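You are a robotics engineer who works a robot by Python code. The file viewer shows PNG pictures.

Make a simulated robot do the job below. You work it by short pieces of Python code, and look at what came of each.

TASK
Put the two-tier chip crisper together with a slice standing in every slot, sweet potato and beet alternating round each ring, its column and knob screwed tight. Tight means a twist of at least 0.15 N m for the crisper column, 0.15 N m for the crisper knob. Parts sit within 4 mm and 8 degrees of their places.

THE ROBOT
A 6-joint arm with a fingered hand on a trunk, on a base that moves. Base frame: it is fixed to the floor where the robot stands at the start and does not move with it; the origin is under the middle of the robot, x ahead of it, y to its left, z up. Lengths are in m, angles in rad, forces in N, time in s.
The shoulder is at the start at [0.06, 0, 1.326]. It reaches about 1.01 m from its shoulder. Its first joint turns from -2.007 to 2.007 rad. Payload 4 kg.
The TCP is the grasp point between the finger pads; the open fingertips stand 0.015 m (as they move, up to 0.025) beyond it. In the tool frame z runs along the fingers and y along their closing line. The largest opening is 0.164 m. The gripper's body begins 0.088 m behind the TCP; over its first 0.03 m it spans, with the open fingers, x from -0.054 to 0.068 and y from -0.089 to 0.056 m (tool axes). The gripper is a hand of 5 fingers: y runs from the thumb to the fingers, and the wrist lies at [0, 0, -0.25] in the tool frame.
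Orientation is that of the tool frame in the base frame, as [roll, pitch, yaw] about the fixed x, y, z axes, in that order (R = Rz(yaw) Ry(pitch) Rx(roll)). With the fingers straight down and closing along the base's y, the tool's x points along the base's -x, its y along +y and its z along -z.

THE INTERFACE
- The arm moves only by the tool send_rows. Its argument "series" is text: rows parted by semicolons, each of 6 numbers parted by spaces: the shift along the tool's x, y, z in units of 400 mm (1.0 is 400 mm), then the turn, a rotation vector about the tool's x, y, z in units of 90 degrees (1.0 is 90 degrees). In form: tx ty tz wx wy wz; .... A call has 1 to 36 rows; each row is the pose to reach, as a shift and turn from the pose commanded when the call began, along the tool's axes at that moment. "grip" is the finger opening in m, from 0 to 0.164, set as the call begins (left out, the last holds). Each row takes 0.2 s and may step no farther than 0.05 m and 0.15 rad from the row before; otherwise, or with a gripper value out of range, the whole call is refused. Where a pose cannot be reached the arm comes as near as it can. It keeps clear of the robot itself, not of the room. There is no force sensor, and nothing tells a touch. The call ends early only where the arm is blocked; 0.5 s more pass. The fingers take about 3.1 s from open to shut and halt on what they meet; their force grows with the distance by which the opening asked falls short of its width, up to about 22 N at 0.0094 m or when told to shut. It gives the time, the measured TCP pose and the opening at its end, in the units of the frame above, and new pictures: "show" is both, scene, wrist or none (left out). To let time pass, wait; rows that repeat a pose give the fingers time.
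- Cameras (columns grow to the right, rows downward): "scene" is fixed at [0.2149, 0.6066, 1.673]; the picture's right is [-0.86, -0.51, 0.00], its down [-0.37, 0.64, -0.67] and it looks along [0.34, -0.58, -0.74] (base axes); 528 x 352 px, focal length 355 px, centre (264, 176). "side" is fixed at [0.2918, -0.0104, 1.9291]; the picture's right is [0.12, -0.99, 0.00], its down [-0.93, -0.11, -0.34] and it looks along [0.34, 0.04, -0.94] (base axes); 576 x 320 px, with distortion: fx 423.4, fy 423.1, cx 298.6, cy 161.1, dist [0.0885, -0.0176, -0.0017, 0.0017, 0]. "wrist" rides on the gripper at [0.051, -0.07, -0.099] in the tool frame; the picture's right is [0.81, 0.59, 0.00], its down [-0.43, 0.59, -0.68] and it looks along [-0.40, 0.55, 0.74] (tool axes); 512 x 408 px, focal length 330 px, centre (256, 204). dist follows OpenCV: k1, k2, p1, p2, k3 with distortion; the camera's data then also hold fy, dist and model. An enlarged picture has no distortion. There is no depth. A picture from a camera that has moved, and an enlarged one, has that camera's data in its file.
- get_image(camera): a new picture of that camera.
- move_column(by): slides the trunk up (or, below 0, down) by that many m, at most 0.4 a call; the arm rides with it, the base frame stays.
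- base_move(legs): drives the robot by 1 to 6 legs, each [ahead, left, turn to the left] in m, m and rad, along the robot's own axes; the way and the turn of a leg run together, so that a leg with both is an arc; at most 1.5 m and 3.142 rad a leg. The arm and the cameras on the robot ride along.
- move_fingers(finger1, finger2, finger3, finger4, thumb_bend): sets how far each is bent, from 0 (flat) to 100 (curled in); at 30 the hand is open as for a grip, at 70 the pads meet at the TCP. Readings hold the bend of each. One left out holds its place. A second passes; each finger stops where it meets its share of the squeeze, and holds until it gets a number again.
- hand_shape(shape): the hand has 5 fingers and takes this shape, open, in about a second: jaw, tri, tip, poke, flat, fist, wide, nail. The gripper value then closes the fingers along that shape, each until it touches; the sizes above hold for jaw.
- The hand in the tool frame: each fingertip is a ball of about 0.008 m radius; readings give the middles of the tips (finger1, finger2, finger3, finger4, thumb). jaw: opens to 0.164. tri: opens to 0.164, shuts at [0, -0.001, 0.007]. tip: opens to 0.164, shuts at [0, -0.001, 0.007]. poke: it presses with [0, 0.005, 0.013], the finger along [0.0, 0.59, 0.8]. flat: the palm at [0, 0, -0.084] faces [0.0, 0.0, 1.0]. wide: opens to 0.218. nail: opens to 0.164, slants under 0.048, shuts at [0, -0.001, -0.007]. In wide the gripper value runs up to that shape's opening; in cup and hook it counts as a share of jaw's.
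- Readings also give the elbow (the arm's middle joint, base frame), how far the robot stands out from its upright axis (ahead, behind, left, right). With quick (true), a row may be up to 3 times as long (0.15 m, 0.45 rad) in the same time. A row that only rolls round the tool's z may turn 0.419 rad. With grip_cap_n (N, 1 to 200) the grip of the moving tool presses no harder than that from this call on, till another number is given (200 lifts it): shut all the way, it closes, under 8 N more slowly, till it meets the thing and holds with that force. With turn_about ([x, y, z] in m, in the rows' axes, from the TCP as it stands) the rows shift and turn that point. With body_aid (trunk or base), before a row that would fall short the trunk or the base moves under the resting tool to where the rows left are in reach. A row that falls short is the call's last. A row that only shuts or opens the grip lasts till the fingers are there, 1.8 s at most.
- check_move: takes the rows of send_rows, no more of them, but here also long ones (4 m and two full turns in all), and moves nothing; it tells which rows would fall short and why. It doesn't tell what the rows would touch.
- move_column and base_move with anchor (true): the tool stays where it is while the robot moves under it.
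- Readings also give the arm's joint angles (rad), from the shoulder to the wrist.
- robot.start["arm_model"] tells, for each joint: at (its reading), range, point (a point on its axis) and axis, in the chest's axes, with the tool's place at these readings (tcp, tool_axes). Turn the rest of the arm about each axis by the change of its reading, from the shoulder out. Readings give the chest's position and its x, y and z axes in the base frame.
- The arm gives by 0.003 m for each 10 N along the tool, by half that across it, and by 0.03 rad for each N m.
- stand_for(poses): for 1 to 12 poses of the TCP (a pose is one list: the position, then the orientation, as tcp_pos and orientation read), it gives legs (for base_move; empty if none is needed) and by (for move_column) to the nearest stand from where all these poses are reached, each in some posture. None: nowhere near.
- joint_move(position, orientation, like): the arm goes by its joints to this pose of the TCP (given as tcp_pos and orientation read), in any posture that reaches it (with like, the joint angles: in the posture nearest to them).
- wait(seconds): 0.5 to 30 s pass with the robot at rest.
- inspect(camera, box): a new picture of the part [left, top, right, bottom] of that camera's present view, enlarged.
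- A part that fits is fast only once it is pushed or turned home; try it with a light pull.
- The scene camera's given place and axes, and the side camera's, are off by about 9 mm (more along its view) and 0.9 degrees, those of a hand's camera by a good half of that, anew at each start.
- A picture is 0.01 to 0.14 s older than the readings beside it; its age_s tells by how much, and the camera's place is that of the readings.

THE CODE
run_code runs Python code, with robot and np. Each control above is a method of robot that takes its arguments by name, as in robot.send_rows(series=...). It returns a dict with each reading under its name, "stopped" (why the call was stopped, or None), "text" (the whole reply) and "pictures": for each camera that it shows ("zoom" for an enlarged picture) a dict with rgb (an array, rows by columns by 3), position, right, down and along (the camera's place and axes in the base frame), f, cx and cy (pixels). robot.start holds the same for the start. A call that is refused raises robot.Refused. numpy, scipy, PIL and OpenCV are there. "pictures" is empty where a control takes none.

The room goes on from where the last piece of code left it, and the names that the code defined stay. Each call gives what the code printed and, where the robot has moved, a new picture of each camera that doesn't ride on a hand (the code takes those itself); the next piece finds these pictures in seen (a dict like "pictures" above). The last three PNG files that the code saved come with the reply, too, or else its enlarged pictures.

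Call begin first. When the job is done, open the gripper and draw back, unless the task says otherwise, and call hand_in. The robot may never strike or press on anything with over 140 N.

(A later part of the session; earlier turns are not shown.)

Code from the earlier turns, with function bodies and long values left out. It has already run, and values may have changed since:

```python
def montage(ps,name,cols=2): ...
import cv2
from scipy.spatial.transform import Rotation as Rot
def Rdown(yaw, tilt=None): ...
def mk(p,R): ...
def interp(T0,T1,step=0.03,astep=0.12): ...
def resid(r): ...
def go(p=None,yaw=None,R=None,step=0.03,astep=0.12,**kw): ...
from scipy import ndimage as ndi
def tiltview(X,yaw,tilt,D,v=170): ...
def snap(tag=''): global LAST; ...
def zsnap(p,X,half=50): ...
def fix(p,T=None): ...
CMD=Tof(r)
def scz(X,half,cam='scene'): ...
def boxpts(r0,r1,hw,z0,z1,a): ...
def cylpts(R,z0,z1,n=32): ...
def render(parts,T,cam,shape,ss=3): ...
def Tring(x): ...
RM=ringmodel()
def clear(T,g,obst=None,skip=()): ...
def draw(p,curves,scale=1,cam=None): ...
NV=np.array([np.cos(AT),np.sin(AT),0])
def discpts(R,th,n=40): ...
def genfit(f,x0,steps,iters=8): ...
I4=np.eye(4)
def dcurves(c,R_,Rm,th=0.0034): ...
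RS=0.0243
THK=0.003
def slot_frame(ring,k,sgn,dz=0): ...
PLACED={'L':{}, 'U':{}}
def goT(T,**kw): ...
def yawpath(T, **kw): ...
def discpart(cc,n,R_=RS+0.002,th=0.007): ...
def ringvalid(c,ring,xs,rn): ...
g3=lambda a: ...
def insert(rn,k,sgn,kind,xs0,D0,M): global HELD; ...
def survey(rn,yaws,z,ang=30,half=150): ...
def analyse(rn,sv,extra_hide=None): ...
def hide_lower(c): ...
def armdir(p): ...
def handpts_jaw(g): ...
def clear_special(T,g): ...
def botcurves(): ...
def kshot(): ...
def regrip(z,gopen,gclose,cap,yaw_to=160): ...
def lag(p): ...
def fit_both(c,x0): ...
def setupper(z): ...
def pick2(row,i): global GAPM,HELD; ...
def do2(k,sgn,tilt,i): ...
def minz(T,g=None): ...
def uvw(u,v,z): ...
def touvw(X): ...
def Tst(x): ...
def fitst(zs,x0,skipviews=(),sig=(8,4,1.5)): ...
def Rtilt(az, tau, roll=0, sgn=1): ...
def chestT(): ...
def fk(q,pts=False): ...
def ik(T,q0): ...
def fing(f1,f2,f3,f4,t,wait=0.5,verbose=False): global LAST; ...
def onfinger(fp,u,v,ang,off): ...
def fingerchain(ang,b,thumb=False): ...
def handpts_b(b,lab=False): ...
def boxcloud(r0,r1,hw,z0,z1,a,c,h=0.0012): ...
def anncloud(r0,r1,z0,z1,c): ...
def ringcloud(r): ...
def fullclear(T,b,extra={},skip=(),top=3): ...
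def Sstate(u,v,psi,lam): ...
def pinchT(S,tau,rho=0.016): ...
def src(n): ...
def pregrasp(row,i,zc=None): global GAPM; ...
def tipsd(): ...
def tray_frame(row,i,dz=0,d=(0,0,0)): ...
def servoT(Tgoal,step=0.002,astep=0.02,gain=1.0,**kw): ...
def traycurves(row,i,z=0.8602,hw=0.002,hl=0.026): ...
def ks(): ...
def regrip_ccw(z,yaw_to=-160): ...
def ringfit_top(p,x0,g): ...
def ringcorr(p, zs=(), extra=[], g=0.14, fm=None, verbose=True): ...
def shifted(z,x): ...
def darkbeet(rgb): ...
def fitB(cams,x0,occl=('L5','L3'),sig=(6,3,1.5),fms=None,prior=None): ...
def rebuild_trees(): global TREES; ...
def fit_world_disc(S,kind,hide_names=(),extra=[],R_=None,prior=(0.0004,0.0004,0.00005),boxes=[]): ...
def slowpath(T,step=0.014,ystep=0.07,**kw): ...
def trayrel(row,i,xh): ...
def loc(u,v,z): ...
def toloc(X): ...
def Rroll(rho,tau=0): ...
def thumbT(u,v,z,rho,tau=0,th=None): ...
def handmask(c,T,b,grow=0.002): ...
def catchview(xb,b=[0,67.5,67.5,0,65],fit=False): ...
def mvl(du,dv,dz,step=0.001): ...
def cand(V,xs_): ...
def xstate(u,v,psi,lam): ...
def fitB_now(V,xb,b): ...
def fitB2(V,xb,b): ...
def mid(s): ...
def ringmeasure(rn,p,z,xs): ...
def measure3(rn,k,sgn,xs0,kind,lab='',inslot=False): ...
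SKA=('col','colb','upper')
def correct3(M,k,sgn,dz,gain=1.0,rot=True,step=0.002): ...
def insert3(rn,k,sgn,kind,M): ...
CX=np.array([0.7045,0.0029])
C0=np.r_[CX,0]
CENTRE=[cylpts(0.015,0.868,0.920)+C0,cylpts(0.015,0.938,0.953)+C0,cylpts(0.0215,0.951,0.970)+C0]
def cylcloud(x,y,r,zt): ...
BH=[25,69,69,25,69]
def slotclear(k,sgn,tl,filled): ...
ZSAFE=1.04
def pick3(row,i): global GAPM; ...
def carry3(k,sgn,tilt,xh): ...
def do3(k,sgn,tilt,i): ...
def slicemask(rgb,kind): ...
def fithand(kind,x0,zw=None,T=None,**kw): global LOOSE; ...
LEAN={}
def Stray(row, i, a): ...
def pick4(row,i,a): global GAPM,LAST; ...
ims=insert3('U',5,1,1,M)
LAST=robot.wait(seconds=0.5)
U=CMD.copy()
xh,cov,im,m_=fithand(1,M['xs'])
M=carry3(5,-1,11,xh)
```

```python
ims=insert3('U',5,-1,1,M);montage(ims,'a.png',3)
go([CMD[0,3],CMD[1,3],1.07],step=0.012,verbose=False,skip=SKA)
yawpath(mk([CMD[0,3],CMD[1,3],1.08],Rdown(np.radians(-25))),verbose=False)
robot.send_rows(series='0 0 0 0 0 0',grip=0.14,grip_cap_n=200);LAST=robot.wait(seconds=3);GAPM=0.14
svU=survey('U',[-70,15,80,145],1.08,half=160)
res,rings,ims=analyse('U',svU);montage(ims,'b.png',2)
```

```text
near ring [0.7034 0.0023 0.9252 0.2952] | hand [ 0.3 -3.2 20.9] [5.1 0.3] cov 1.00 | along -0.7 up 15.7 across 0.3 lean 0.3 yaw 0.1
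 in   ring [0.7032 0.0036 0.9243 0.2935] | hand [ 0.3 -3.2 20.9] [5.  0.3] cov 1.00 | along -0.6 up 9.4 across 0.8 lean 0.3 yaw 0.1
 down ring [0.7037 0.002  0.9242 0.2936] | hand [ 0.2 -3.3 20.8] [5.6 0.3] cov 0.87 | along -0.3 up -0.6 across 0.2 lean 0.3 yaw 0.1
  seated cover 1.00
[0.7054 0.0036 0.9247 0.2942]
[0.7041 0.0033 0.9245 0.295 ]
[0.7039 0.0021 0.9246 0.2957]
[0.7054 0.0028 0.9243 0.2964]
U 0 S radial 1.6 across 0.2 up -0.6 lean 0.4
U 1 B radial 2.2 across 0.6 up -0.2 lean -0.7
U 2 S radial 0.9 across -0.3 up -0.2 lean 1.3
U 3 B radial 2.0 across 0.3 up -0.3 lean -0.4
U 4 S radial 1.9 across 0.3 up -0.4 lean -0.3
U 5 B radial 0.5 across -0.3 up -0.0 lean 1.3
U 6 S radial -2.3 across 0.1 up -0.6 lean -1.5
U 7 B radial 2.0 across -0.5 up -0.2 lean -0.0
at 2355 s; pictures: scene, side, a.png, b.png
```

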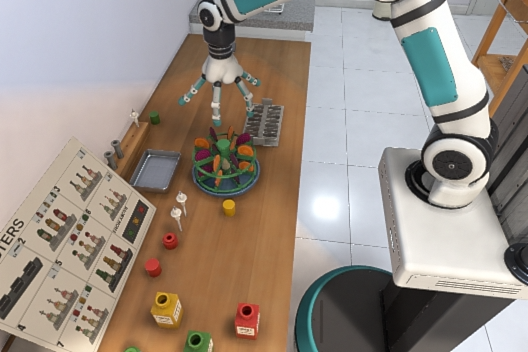

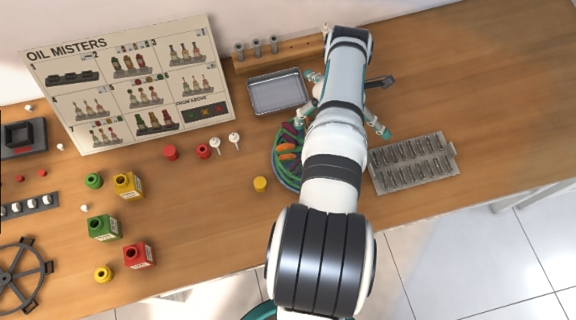

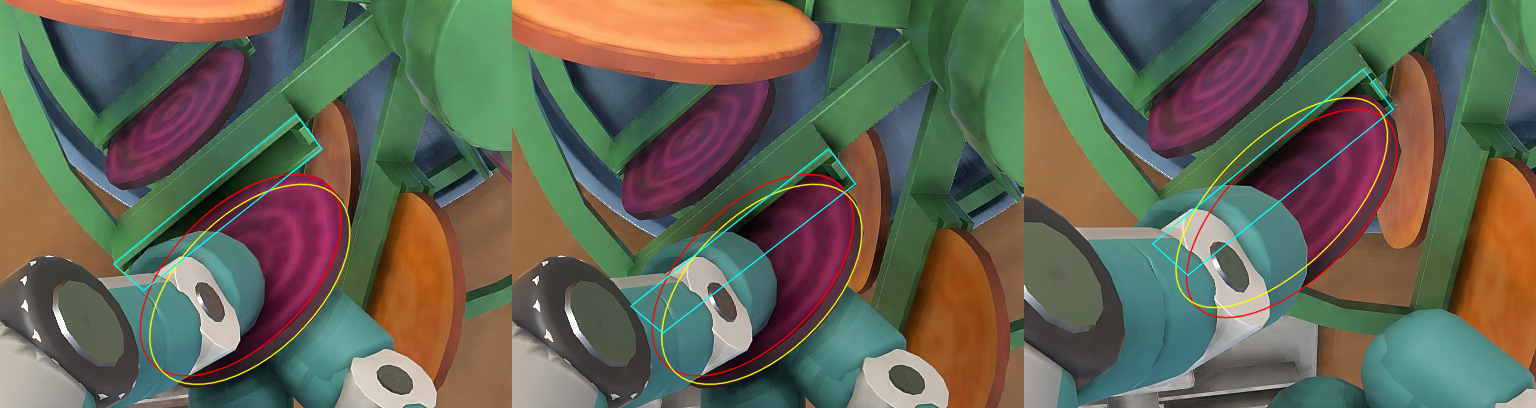

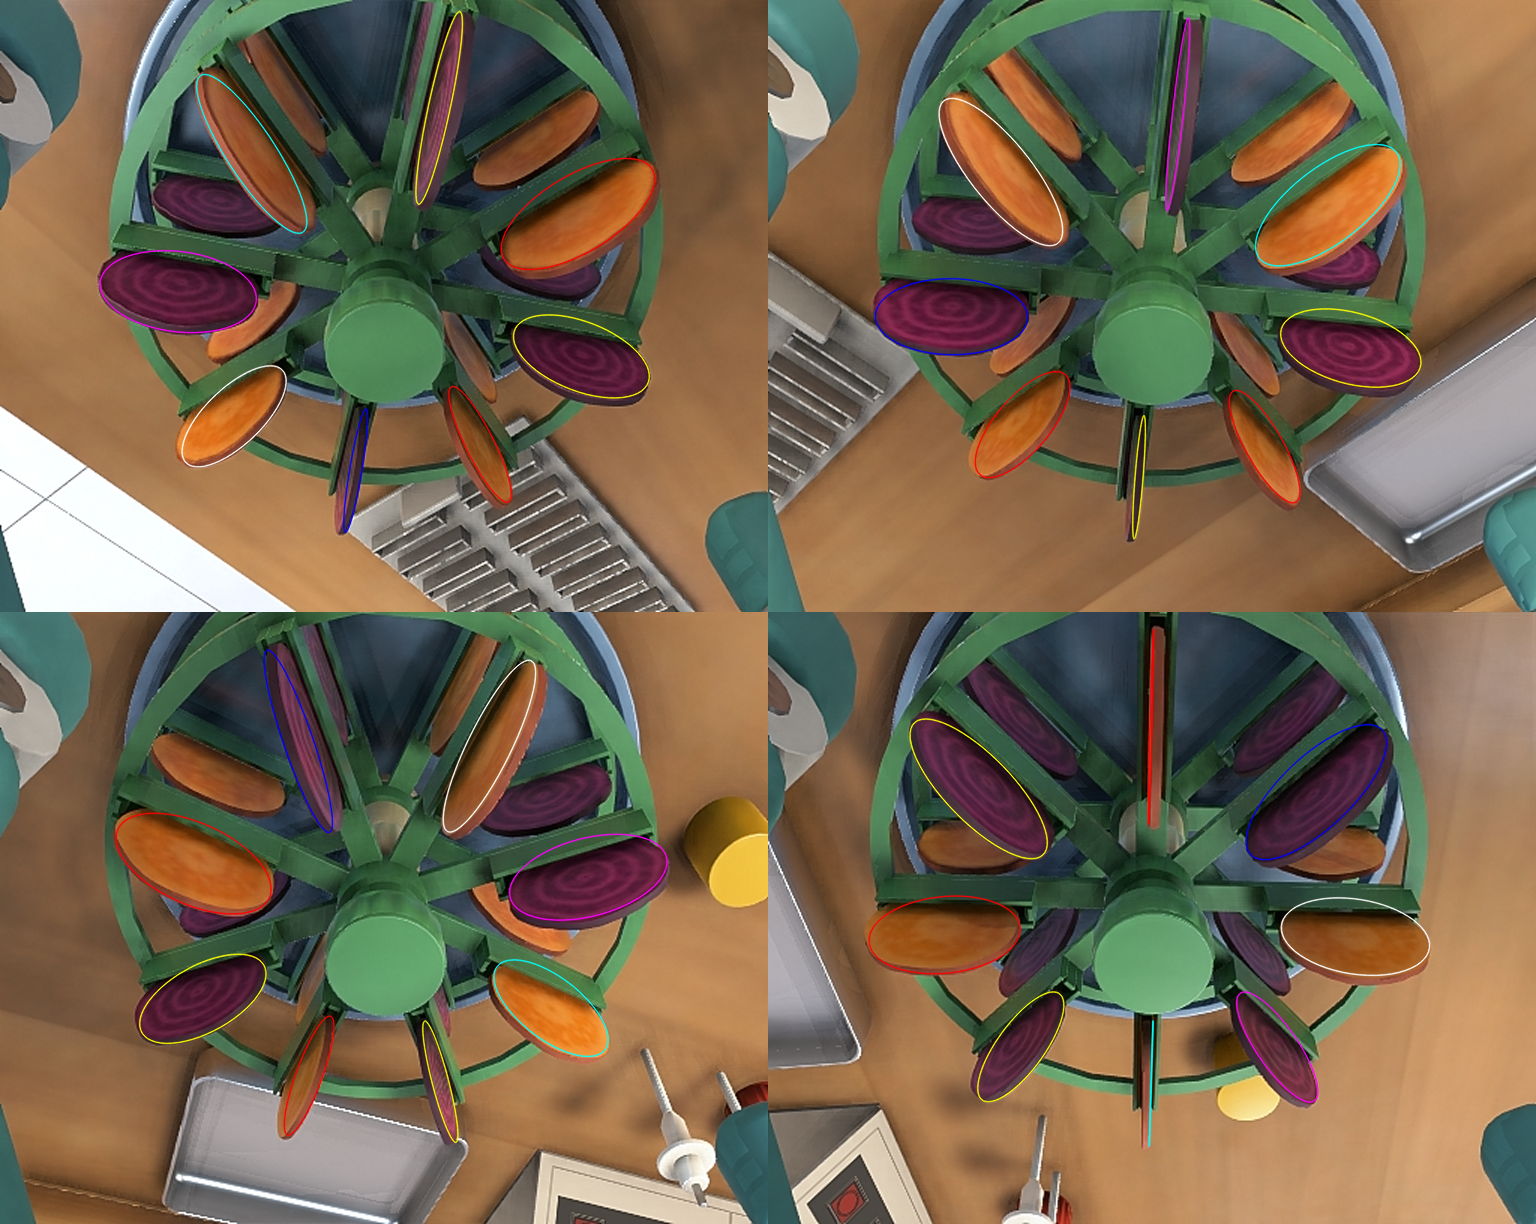

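```python
XL=np.r_[CX,0.89];LV=[]
for yd,tl,D in ((145,-0.22,0.40),(100,-0.25,0.40),(55,-0.25,0.40),(10,-0.22,0.40),(-35,-0.12,0.40),(-80,-0.0,0.38),(-125,-0.0,0.38)):
    T=tiltview(XL,np.radians(yd),tl,D,v=185);q,e,mg=ik(T,LAST['joint angles']);cl=clear(T,0.14)
    print(yd,np.round(T[:3,3],3),cl,'minz %.3f'%minz(T),'n %.2f'%(T[:3,3]@NV),np.round(q,2),'%.2f'%mg)
    if mg<0.08 or cl[1]<0.02 or minz(T)<0.98 or e>1e-3: print('  skip');continue
    try: yawpath(T,verbose=False,margin=0.012)
    except RuntimeError as ex: print('  not done',str(ex)[:100]);continue
    p=snap();LV.append((p,zsnap(p,XL+[0,0,0.015],115)))
montage([v[1] for v in LV],'a.png',3)
```

```text
145 [ 0.773 -0.195  1.059] ('upper', 0.0875) minz 1.028 n 0.64 [ 0.75  0.87  0.    1.05  0.18  1.36 -2.92] 0.05
  skip
100 [ 0.611 -0.19   1.053] ('upper', 0.0859) minz 1.020 n 0.49 [ 0.89  0.36  0.    1.9   0.32  0.91 -2.42] 0.50
55 [ 0.502 -0.067  1.053] ('upper', 0.0859) minz 1.020 n 0.44 [ 0.63 -0.1   0.    2.48  0.25  0.56 -1.37] 0.09
10 [0.517 0.094 1.059] ('upper', 0.0875) minz 1.028 n 0.51 [ 0.02  0.    0.    2.35 -0.27  0.66  0.42] 0.22
-35 [0.642 0.184 1.079] ('upper', 0.0947) minz 1.055 n 0.66 [-0.02  0.43  0.    1.71 -0.14  1.02  1.12] 0.39
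-80 [0.772 0.142 1.085] ('upper', 0.0901) minz 1.068 n 0.77 [0.17 0.72 0.   1.23 0.   1.2  1.64] 0.22
-125 [0.85  0.053 1.085] ('upper', 0.0901) minz 1.068 n 0.80 [0.32 0.95 0.   0.82 0.   1.37 2.28] 0.05
  skip
at 2369 s; pictures: scene, side, a.png
```

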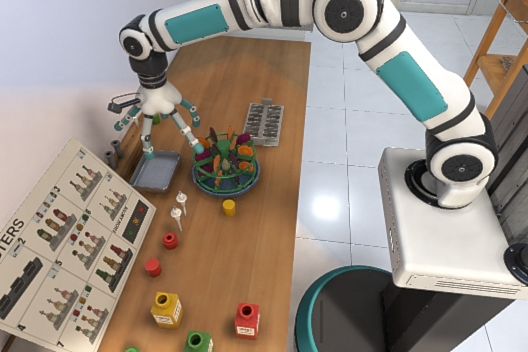

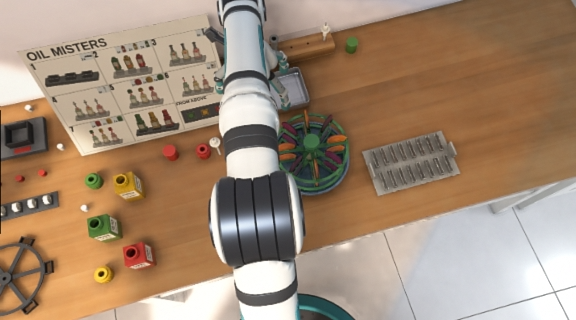

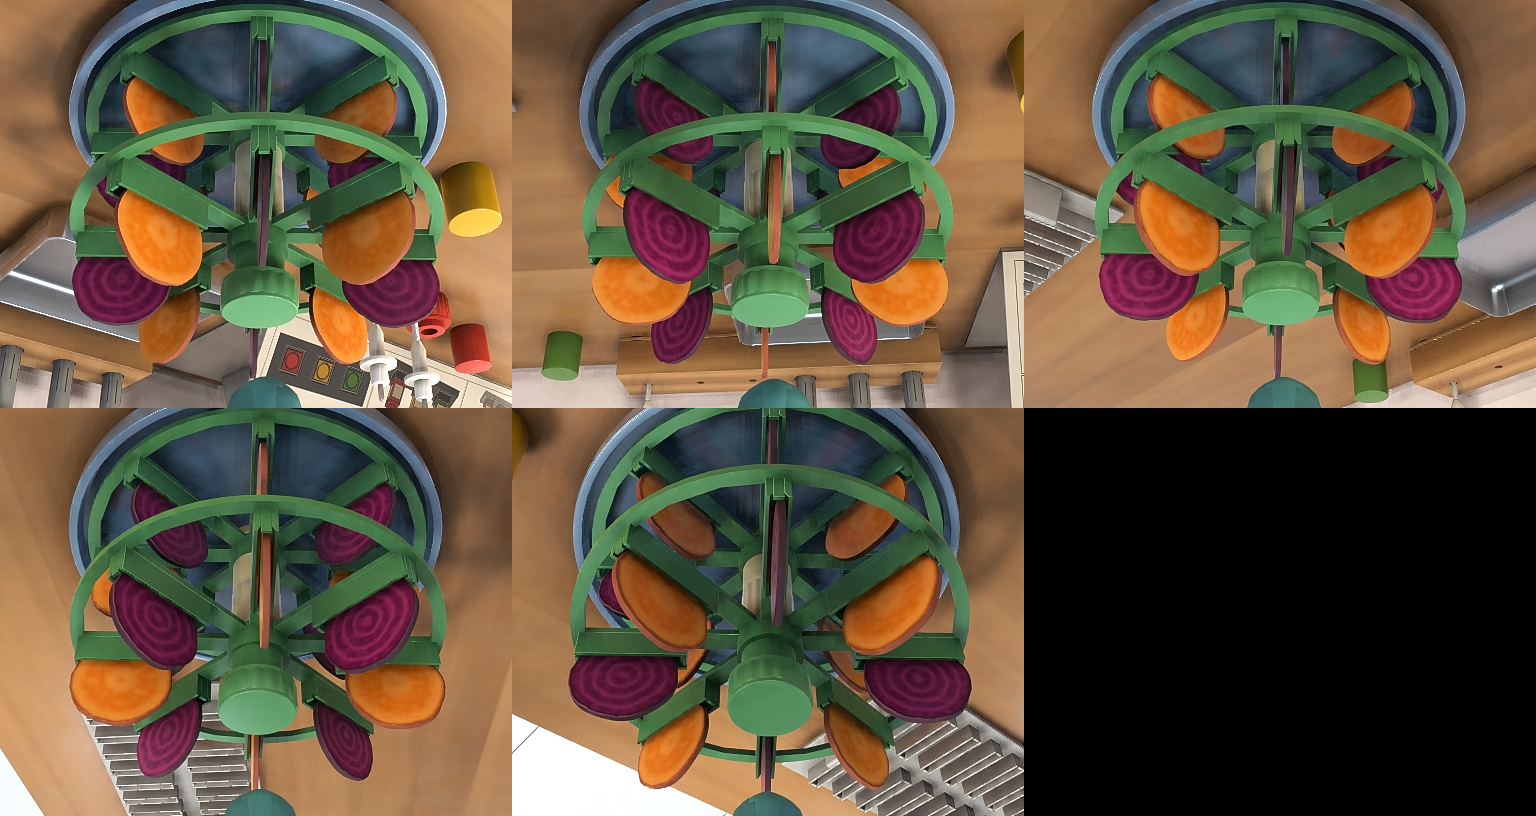

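```python
allv=LV+svU;cams=[];LR=[]
for p,zz in allv:
    c=fix(zz);x=fit_both(c,[*CX,0.9247,0.294,*CX,0.301]);cams.append(c);LR.append((dict(c=np.r_[x[4:6],x[2]-0.0656],a=x[6]),dict(c=x[:3],a=x[3])))
print('lower',np.round(np.mean([[*l['c'],l['a']] for l,u in LR],0),4),'upper',np.round(np.mean([[*u['c'],u['a']] for l,u in LR],0),4))
sh=(408,512);ups=[ndi.binary_dilation(render(RM,Tring([*u['c'],u['a']]),c,sh,1)>0.5,iterations=3)|(render([discpart(slot_frame(u,j,1)[:3,3],slot_frame(u,j,1)[:3,1],RS+0.004) for j in range(8)]+CENTRE,I4,c,sh,1)>0.5) for c,(l,u) in zip(cams,LR)]
for k,kind in sorted(PLACED['L'].items()):
    use=[]
    for c,(l,u),up in zip(cams,LR,ups):
        S_=slot_frame(l,k,1);Pu=discpts(RS+0.005,0.011);Pu[:,2]=np.minimum(Pu[:,2],0.006)
        oth=[discpart(slot_frame(l,j,1)[:3,3],slot_frame(l,j,1)[:3,1],RS+0.003) for j in range(8) if j!=k]
        v=(render([Pu],S_,c,sh,1)>0.5)&~up&(render(oth+[boxpts(0.038,0.094,0.0055,0,0.02,l['a']+k*np.pi/4)+l['c']],I4,c,sh,1)<0.5)
        if v.sum()>600: use.append((c,S_,slicemask(c['rgb'],kind),v.astype(np.float32)))
    Tx=lambda x:mk([x[0],x[1],x[2]],Rot.from_euler('x',x[3]).as_matrix());x=np.zeros(4)
    for sg in (3,1.2):
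        f=lambda x:np.concatenate([cv2.GaussianBlur((render([discpts(RS,THK)],S_@Tx(x),c,sh,2)-m)*v,(0,0),sg).ravel() for c,S_,m,v in use]+[[x[1]/0.0005]])
        x=genfit(f,x,[4e-4,3e-4,4e-4,0.015],4)
    print('L',k,'SB'[kind],len(use),'views: radial %.1f across %.1f up %.1f lean %.1f'%(x[0]*1e3,x[1]*1e3,-x[2]*1e3,np.degrees(x[3])))
yawpath(mk([0.66,0.10,1.13],Rdown(np.radians(-30))),verbose=False)
yawpath(mk([0.62,-0.10,1.15],Rdown(np.radians(20))),verbose=False)
yawpath(mk([0.60,-0.36,1.15],Rdown(np.radians(20))))
LAST=robot.wait(seconds=3)
a=scz(np.r_[CX,0.91],48,'scene');b=scz(np.r_[CX,0.92],70,'side');montage([a,b],'a.png',2)
print(LAST['finger_gap'],LAST['bend'])
```

```text
lower [0.7044 0.0032 0.8586 0.2981] upper [0.7045 0.0029 0.9242 0.295 ]
L 0 S 3 views: radial -0.1 across 0.1 up -10.1 lean 7.2
L 1 B 3 views: radial 1.4 across -0.1 up -0.6 lean -0.3
L 2 S 4 views: radial -0.5 across -1.2 up -5.7 lean 9.7
L 3 B 5 views: radial -2.0 across -0.4 up 0.3 lean 0.9
L 4 S 4 views: radial 2.3 across 0.8 up -5.1 lean -14.6
L 5 B 3 views: radial 2.0 across 0.3 up 1.3 lean 3.5
L 6 S 3 views: radial 2.7 across 1.1 up 1.0 lean 9.3
L 7 B 3 views: radial -0.5 across 0.0 up -2.6 lean -1.4
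at [ 0.5975 -0.3601  1.1485] yaw 20.0 res mm [-2.5 -0.1 -1.5] mrad [ 5.  -2.  -4.9] gap 0.1411 q [1.059, 0.421, 0.0, 1.527, 0.005, 1.192, -0.99]
0.1411 [0.0, 36.0, 36.0, 0.0, 36.0]
at 2379 s; pictures: scene, side, a.png
```

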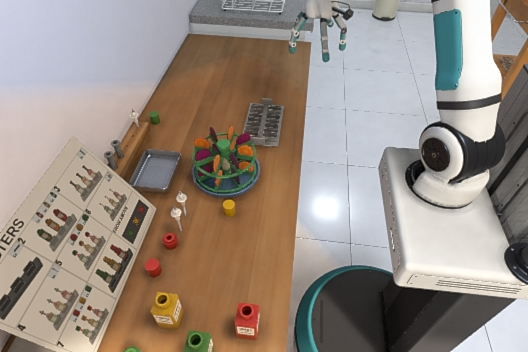

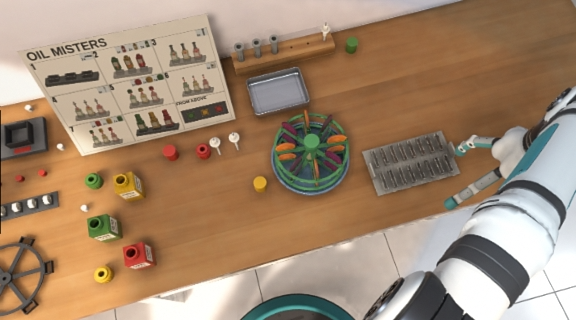

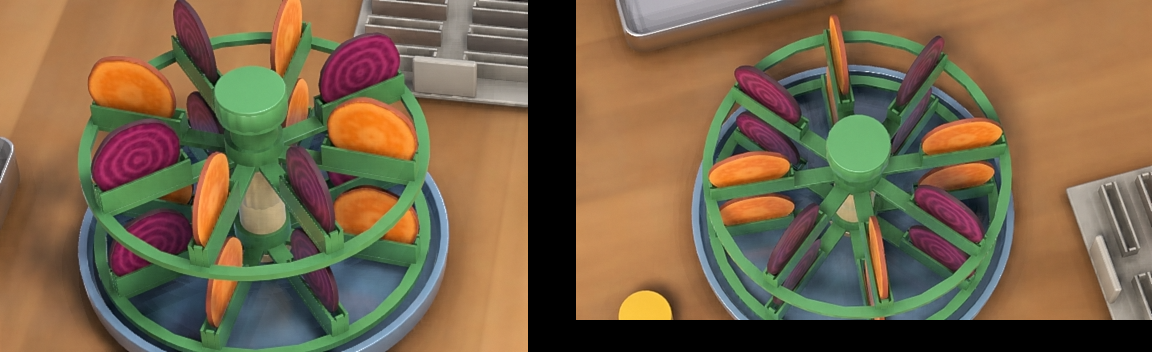

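```python
def loosemask(rgb,kind):
    if kind==1: return cv2.morphologyEx(darkbeet(rgb)*(rgb[...,2].astype(int)>rgb[...,1].astype(int)-3),cv2.MORPH_CLOSE,np.ones((5,5))).astype(np.float32)
    im=rgb.astype(np.float32);r,g,b=im[...,0],im[...,1],im[...,2]
    return cv2.morphologyEx((np.clip(((r-g)/(r+15)-0.08)/0.1,0,1)*np.clip((r-b)/(r+15)/0.2-0.6,0,1)*np.clip((g-b+4)/6,0,1)).astype(np.float32),cv2.MORPH_CLOSE,np.ones((5,5)))
cvs=[[] for c in cams]
for k,kind in sorted(PLACED['L'].items()):
    use=[]
    for j_,(c,(l,u),up) in enumerate(zip(cams,LR,ups)):
        S_=slot_frame(l,k,1);Pu=discpts(RS+0.005,0.011);Pu[:,2]=np.minimum(Pu[:,2],0.006)
        oth=[discpart(slot_frame(l,j,1)[:3,3],slot_frame(l,j,1)[:3,1],RS+0.003) for j in range(8) if j!=k]
        v=(render([Pu],S_,c,sh,1)>0.5)&~up&(render(oth+[boxpts(0.038,0.094,0.0055,0,0.02,l['a']+k*np.pi/4)+l['c']],I4,c,sh,1)<0.5)
        v&=render([cylpts(0.104,0.85,0.858)+C0],I4,c,sh,1)>0.5
        if v.sum()>250: use.append((c,S_,loosemask(c['rgb'],kind),v.astype(np.float32)))
    x=np.zeros(4)
    for sg in (3,1.2):
        f=lambda x:np.concatenate([cv2.GaussianBlur((render([discpts(RS,THK)],S_@Tx(x),c,sh,2)-m)*v,(0,0),sg).ravel() for c,S_,m,v in use]+[[x[1]/0.001]])
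        x=genfit(f,x,[4e-4,3e-4,4e-4,0.015],4)
    print('L',k,'SB'[kind],len(use),'views: radial %.1f across %.1f up %.1f lean %.1f'%(x[0]*1e3,x[1]*1e3,-x[2]*1e3,np.degrees(x[3])))
    for j_,(c,(l,u)) in enumerate(zip(cams,LR)):
        S_=slot_frame(l,k,1);r_=S_[:3,3]-l['c']
        if r_[:2]@(c['position']-l['c'])[:2]>0.02*np.linalg.norm((c['position']-l['c'])[:2]): cvs[j_]+=dcurves(S_[:3,3],RS,S_[:3,:3],THK)
ims=[draw(c,cv,2,c)[0:420,100:920] for c,cv in zip(cams,cvs)]
montage([ims[j] for j in (0,1,2,3,4,8)],'a.png',2)
```

```text
L 0 S 3 views: radial -1.2 across -0.5 up 0.5 lean -0.9
L 1 B 3 views: radial 1.4 across 0.6 up 0.3 lean -3.9
L 2 S 4 views: radial -1.7 across -0.7 up 0.6 lean 1.3
L 3 B 5 views: radial -1.9 across -0.5 up 0.7 lean 1.4
L 4 S 6 views: radial 1.5 across -0.9 up 0.7 lean 2.0
L 5 B 3 views: radial 2.3 across 0.7 up 2.1 lean 3.1
L 6 S 4 views: radial 1.1 across 0.6 up 1.1 lean 0.4
L 7 B 3 views: radial -0.5 across 0.3 up -1.6 lean -2.4
at 2379 s; pictures: a.png
```

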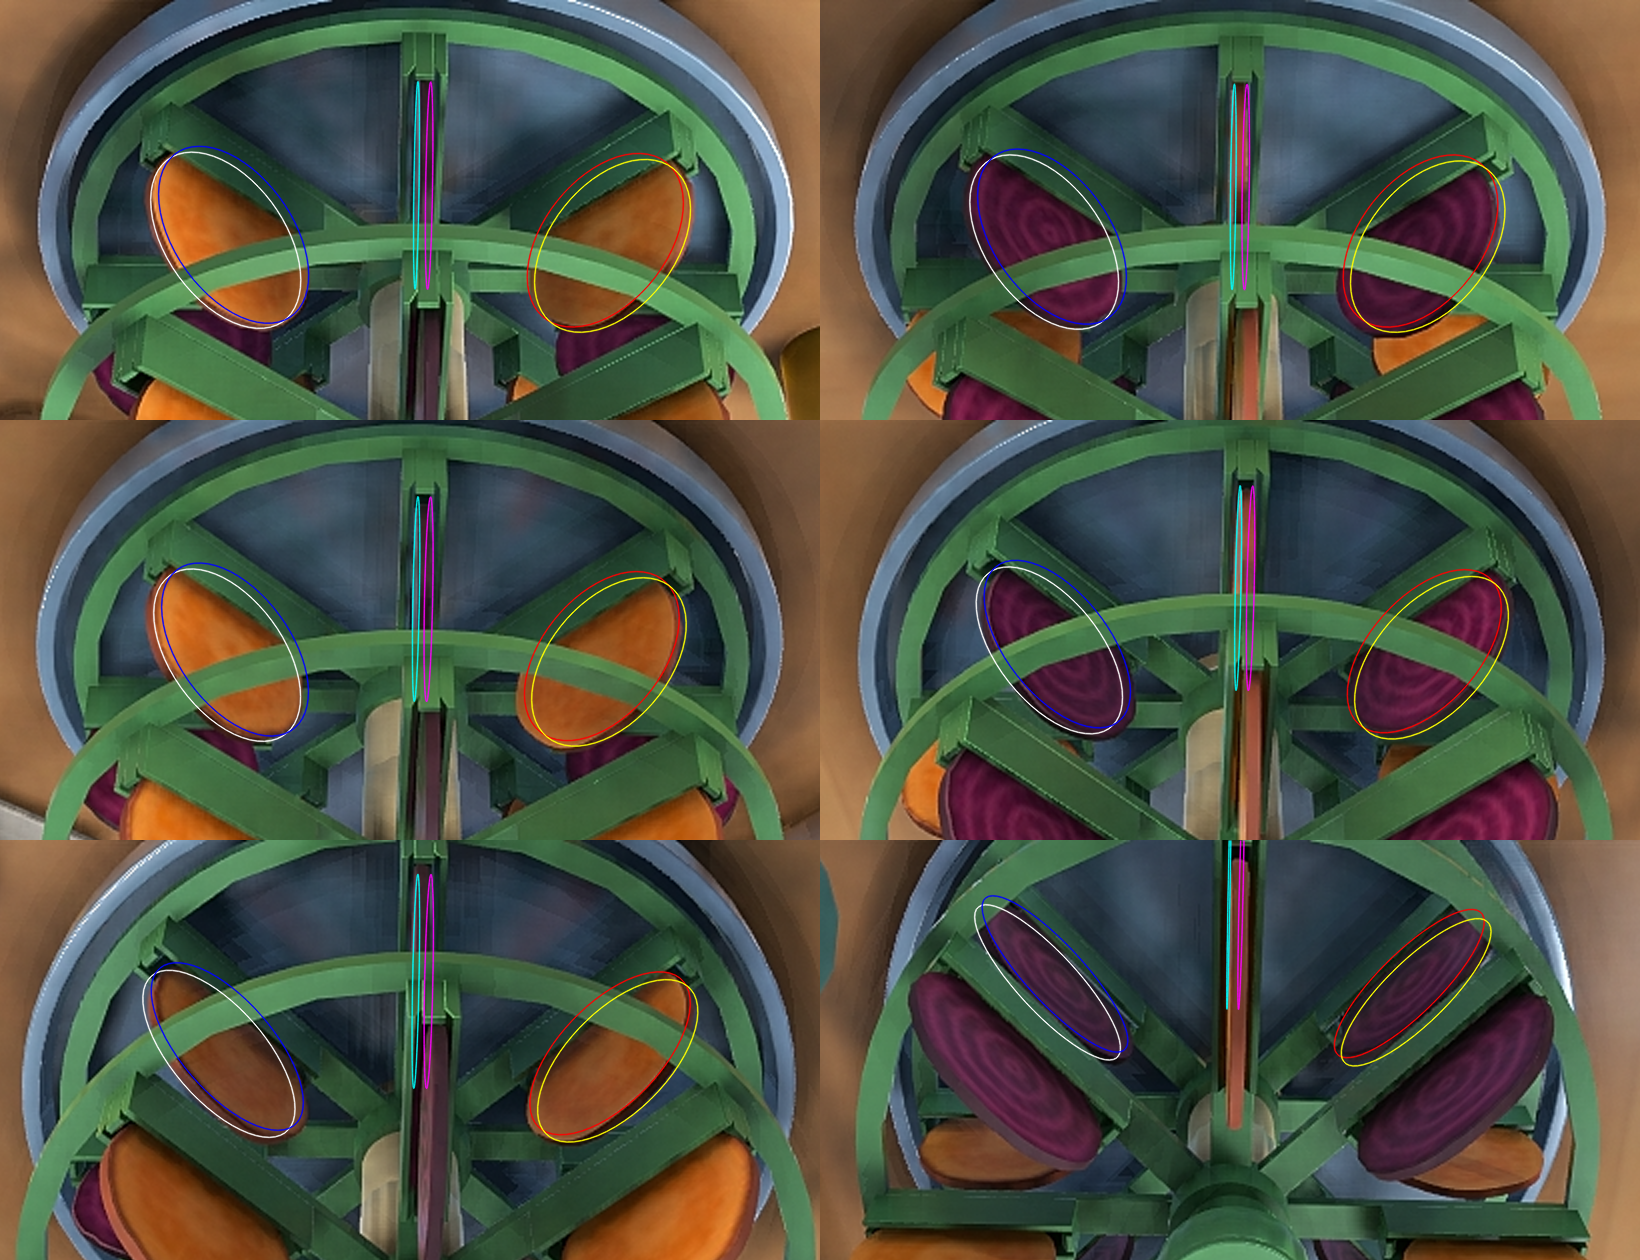

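Request:
hand_in()

```text
Handed in.
```

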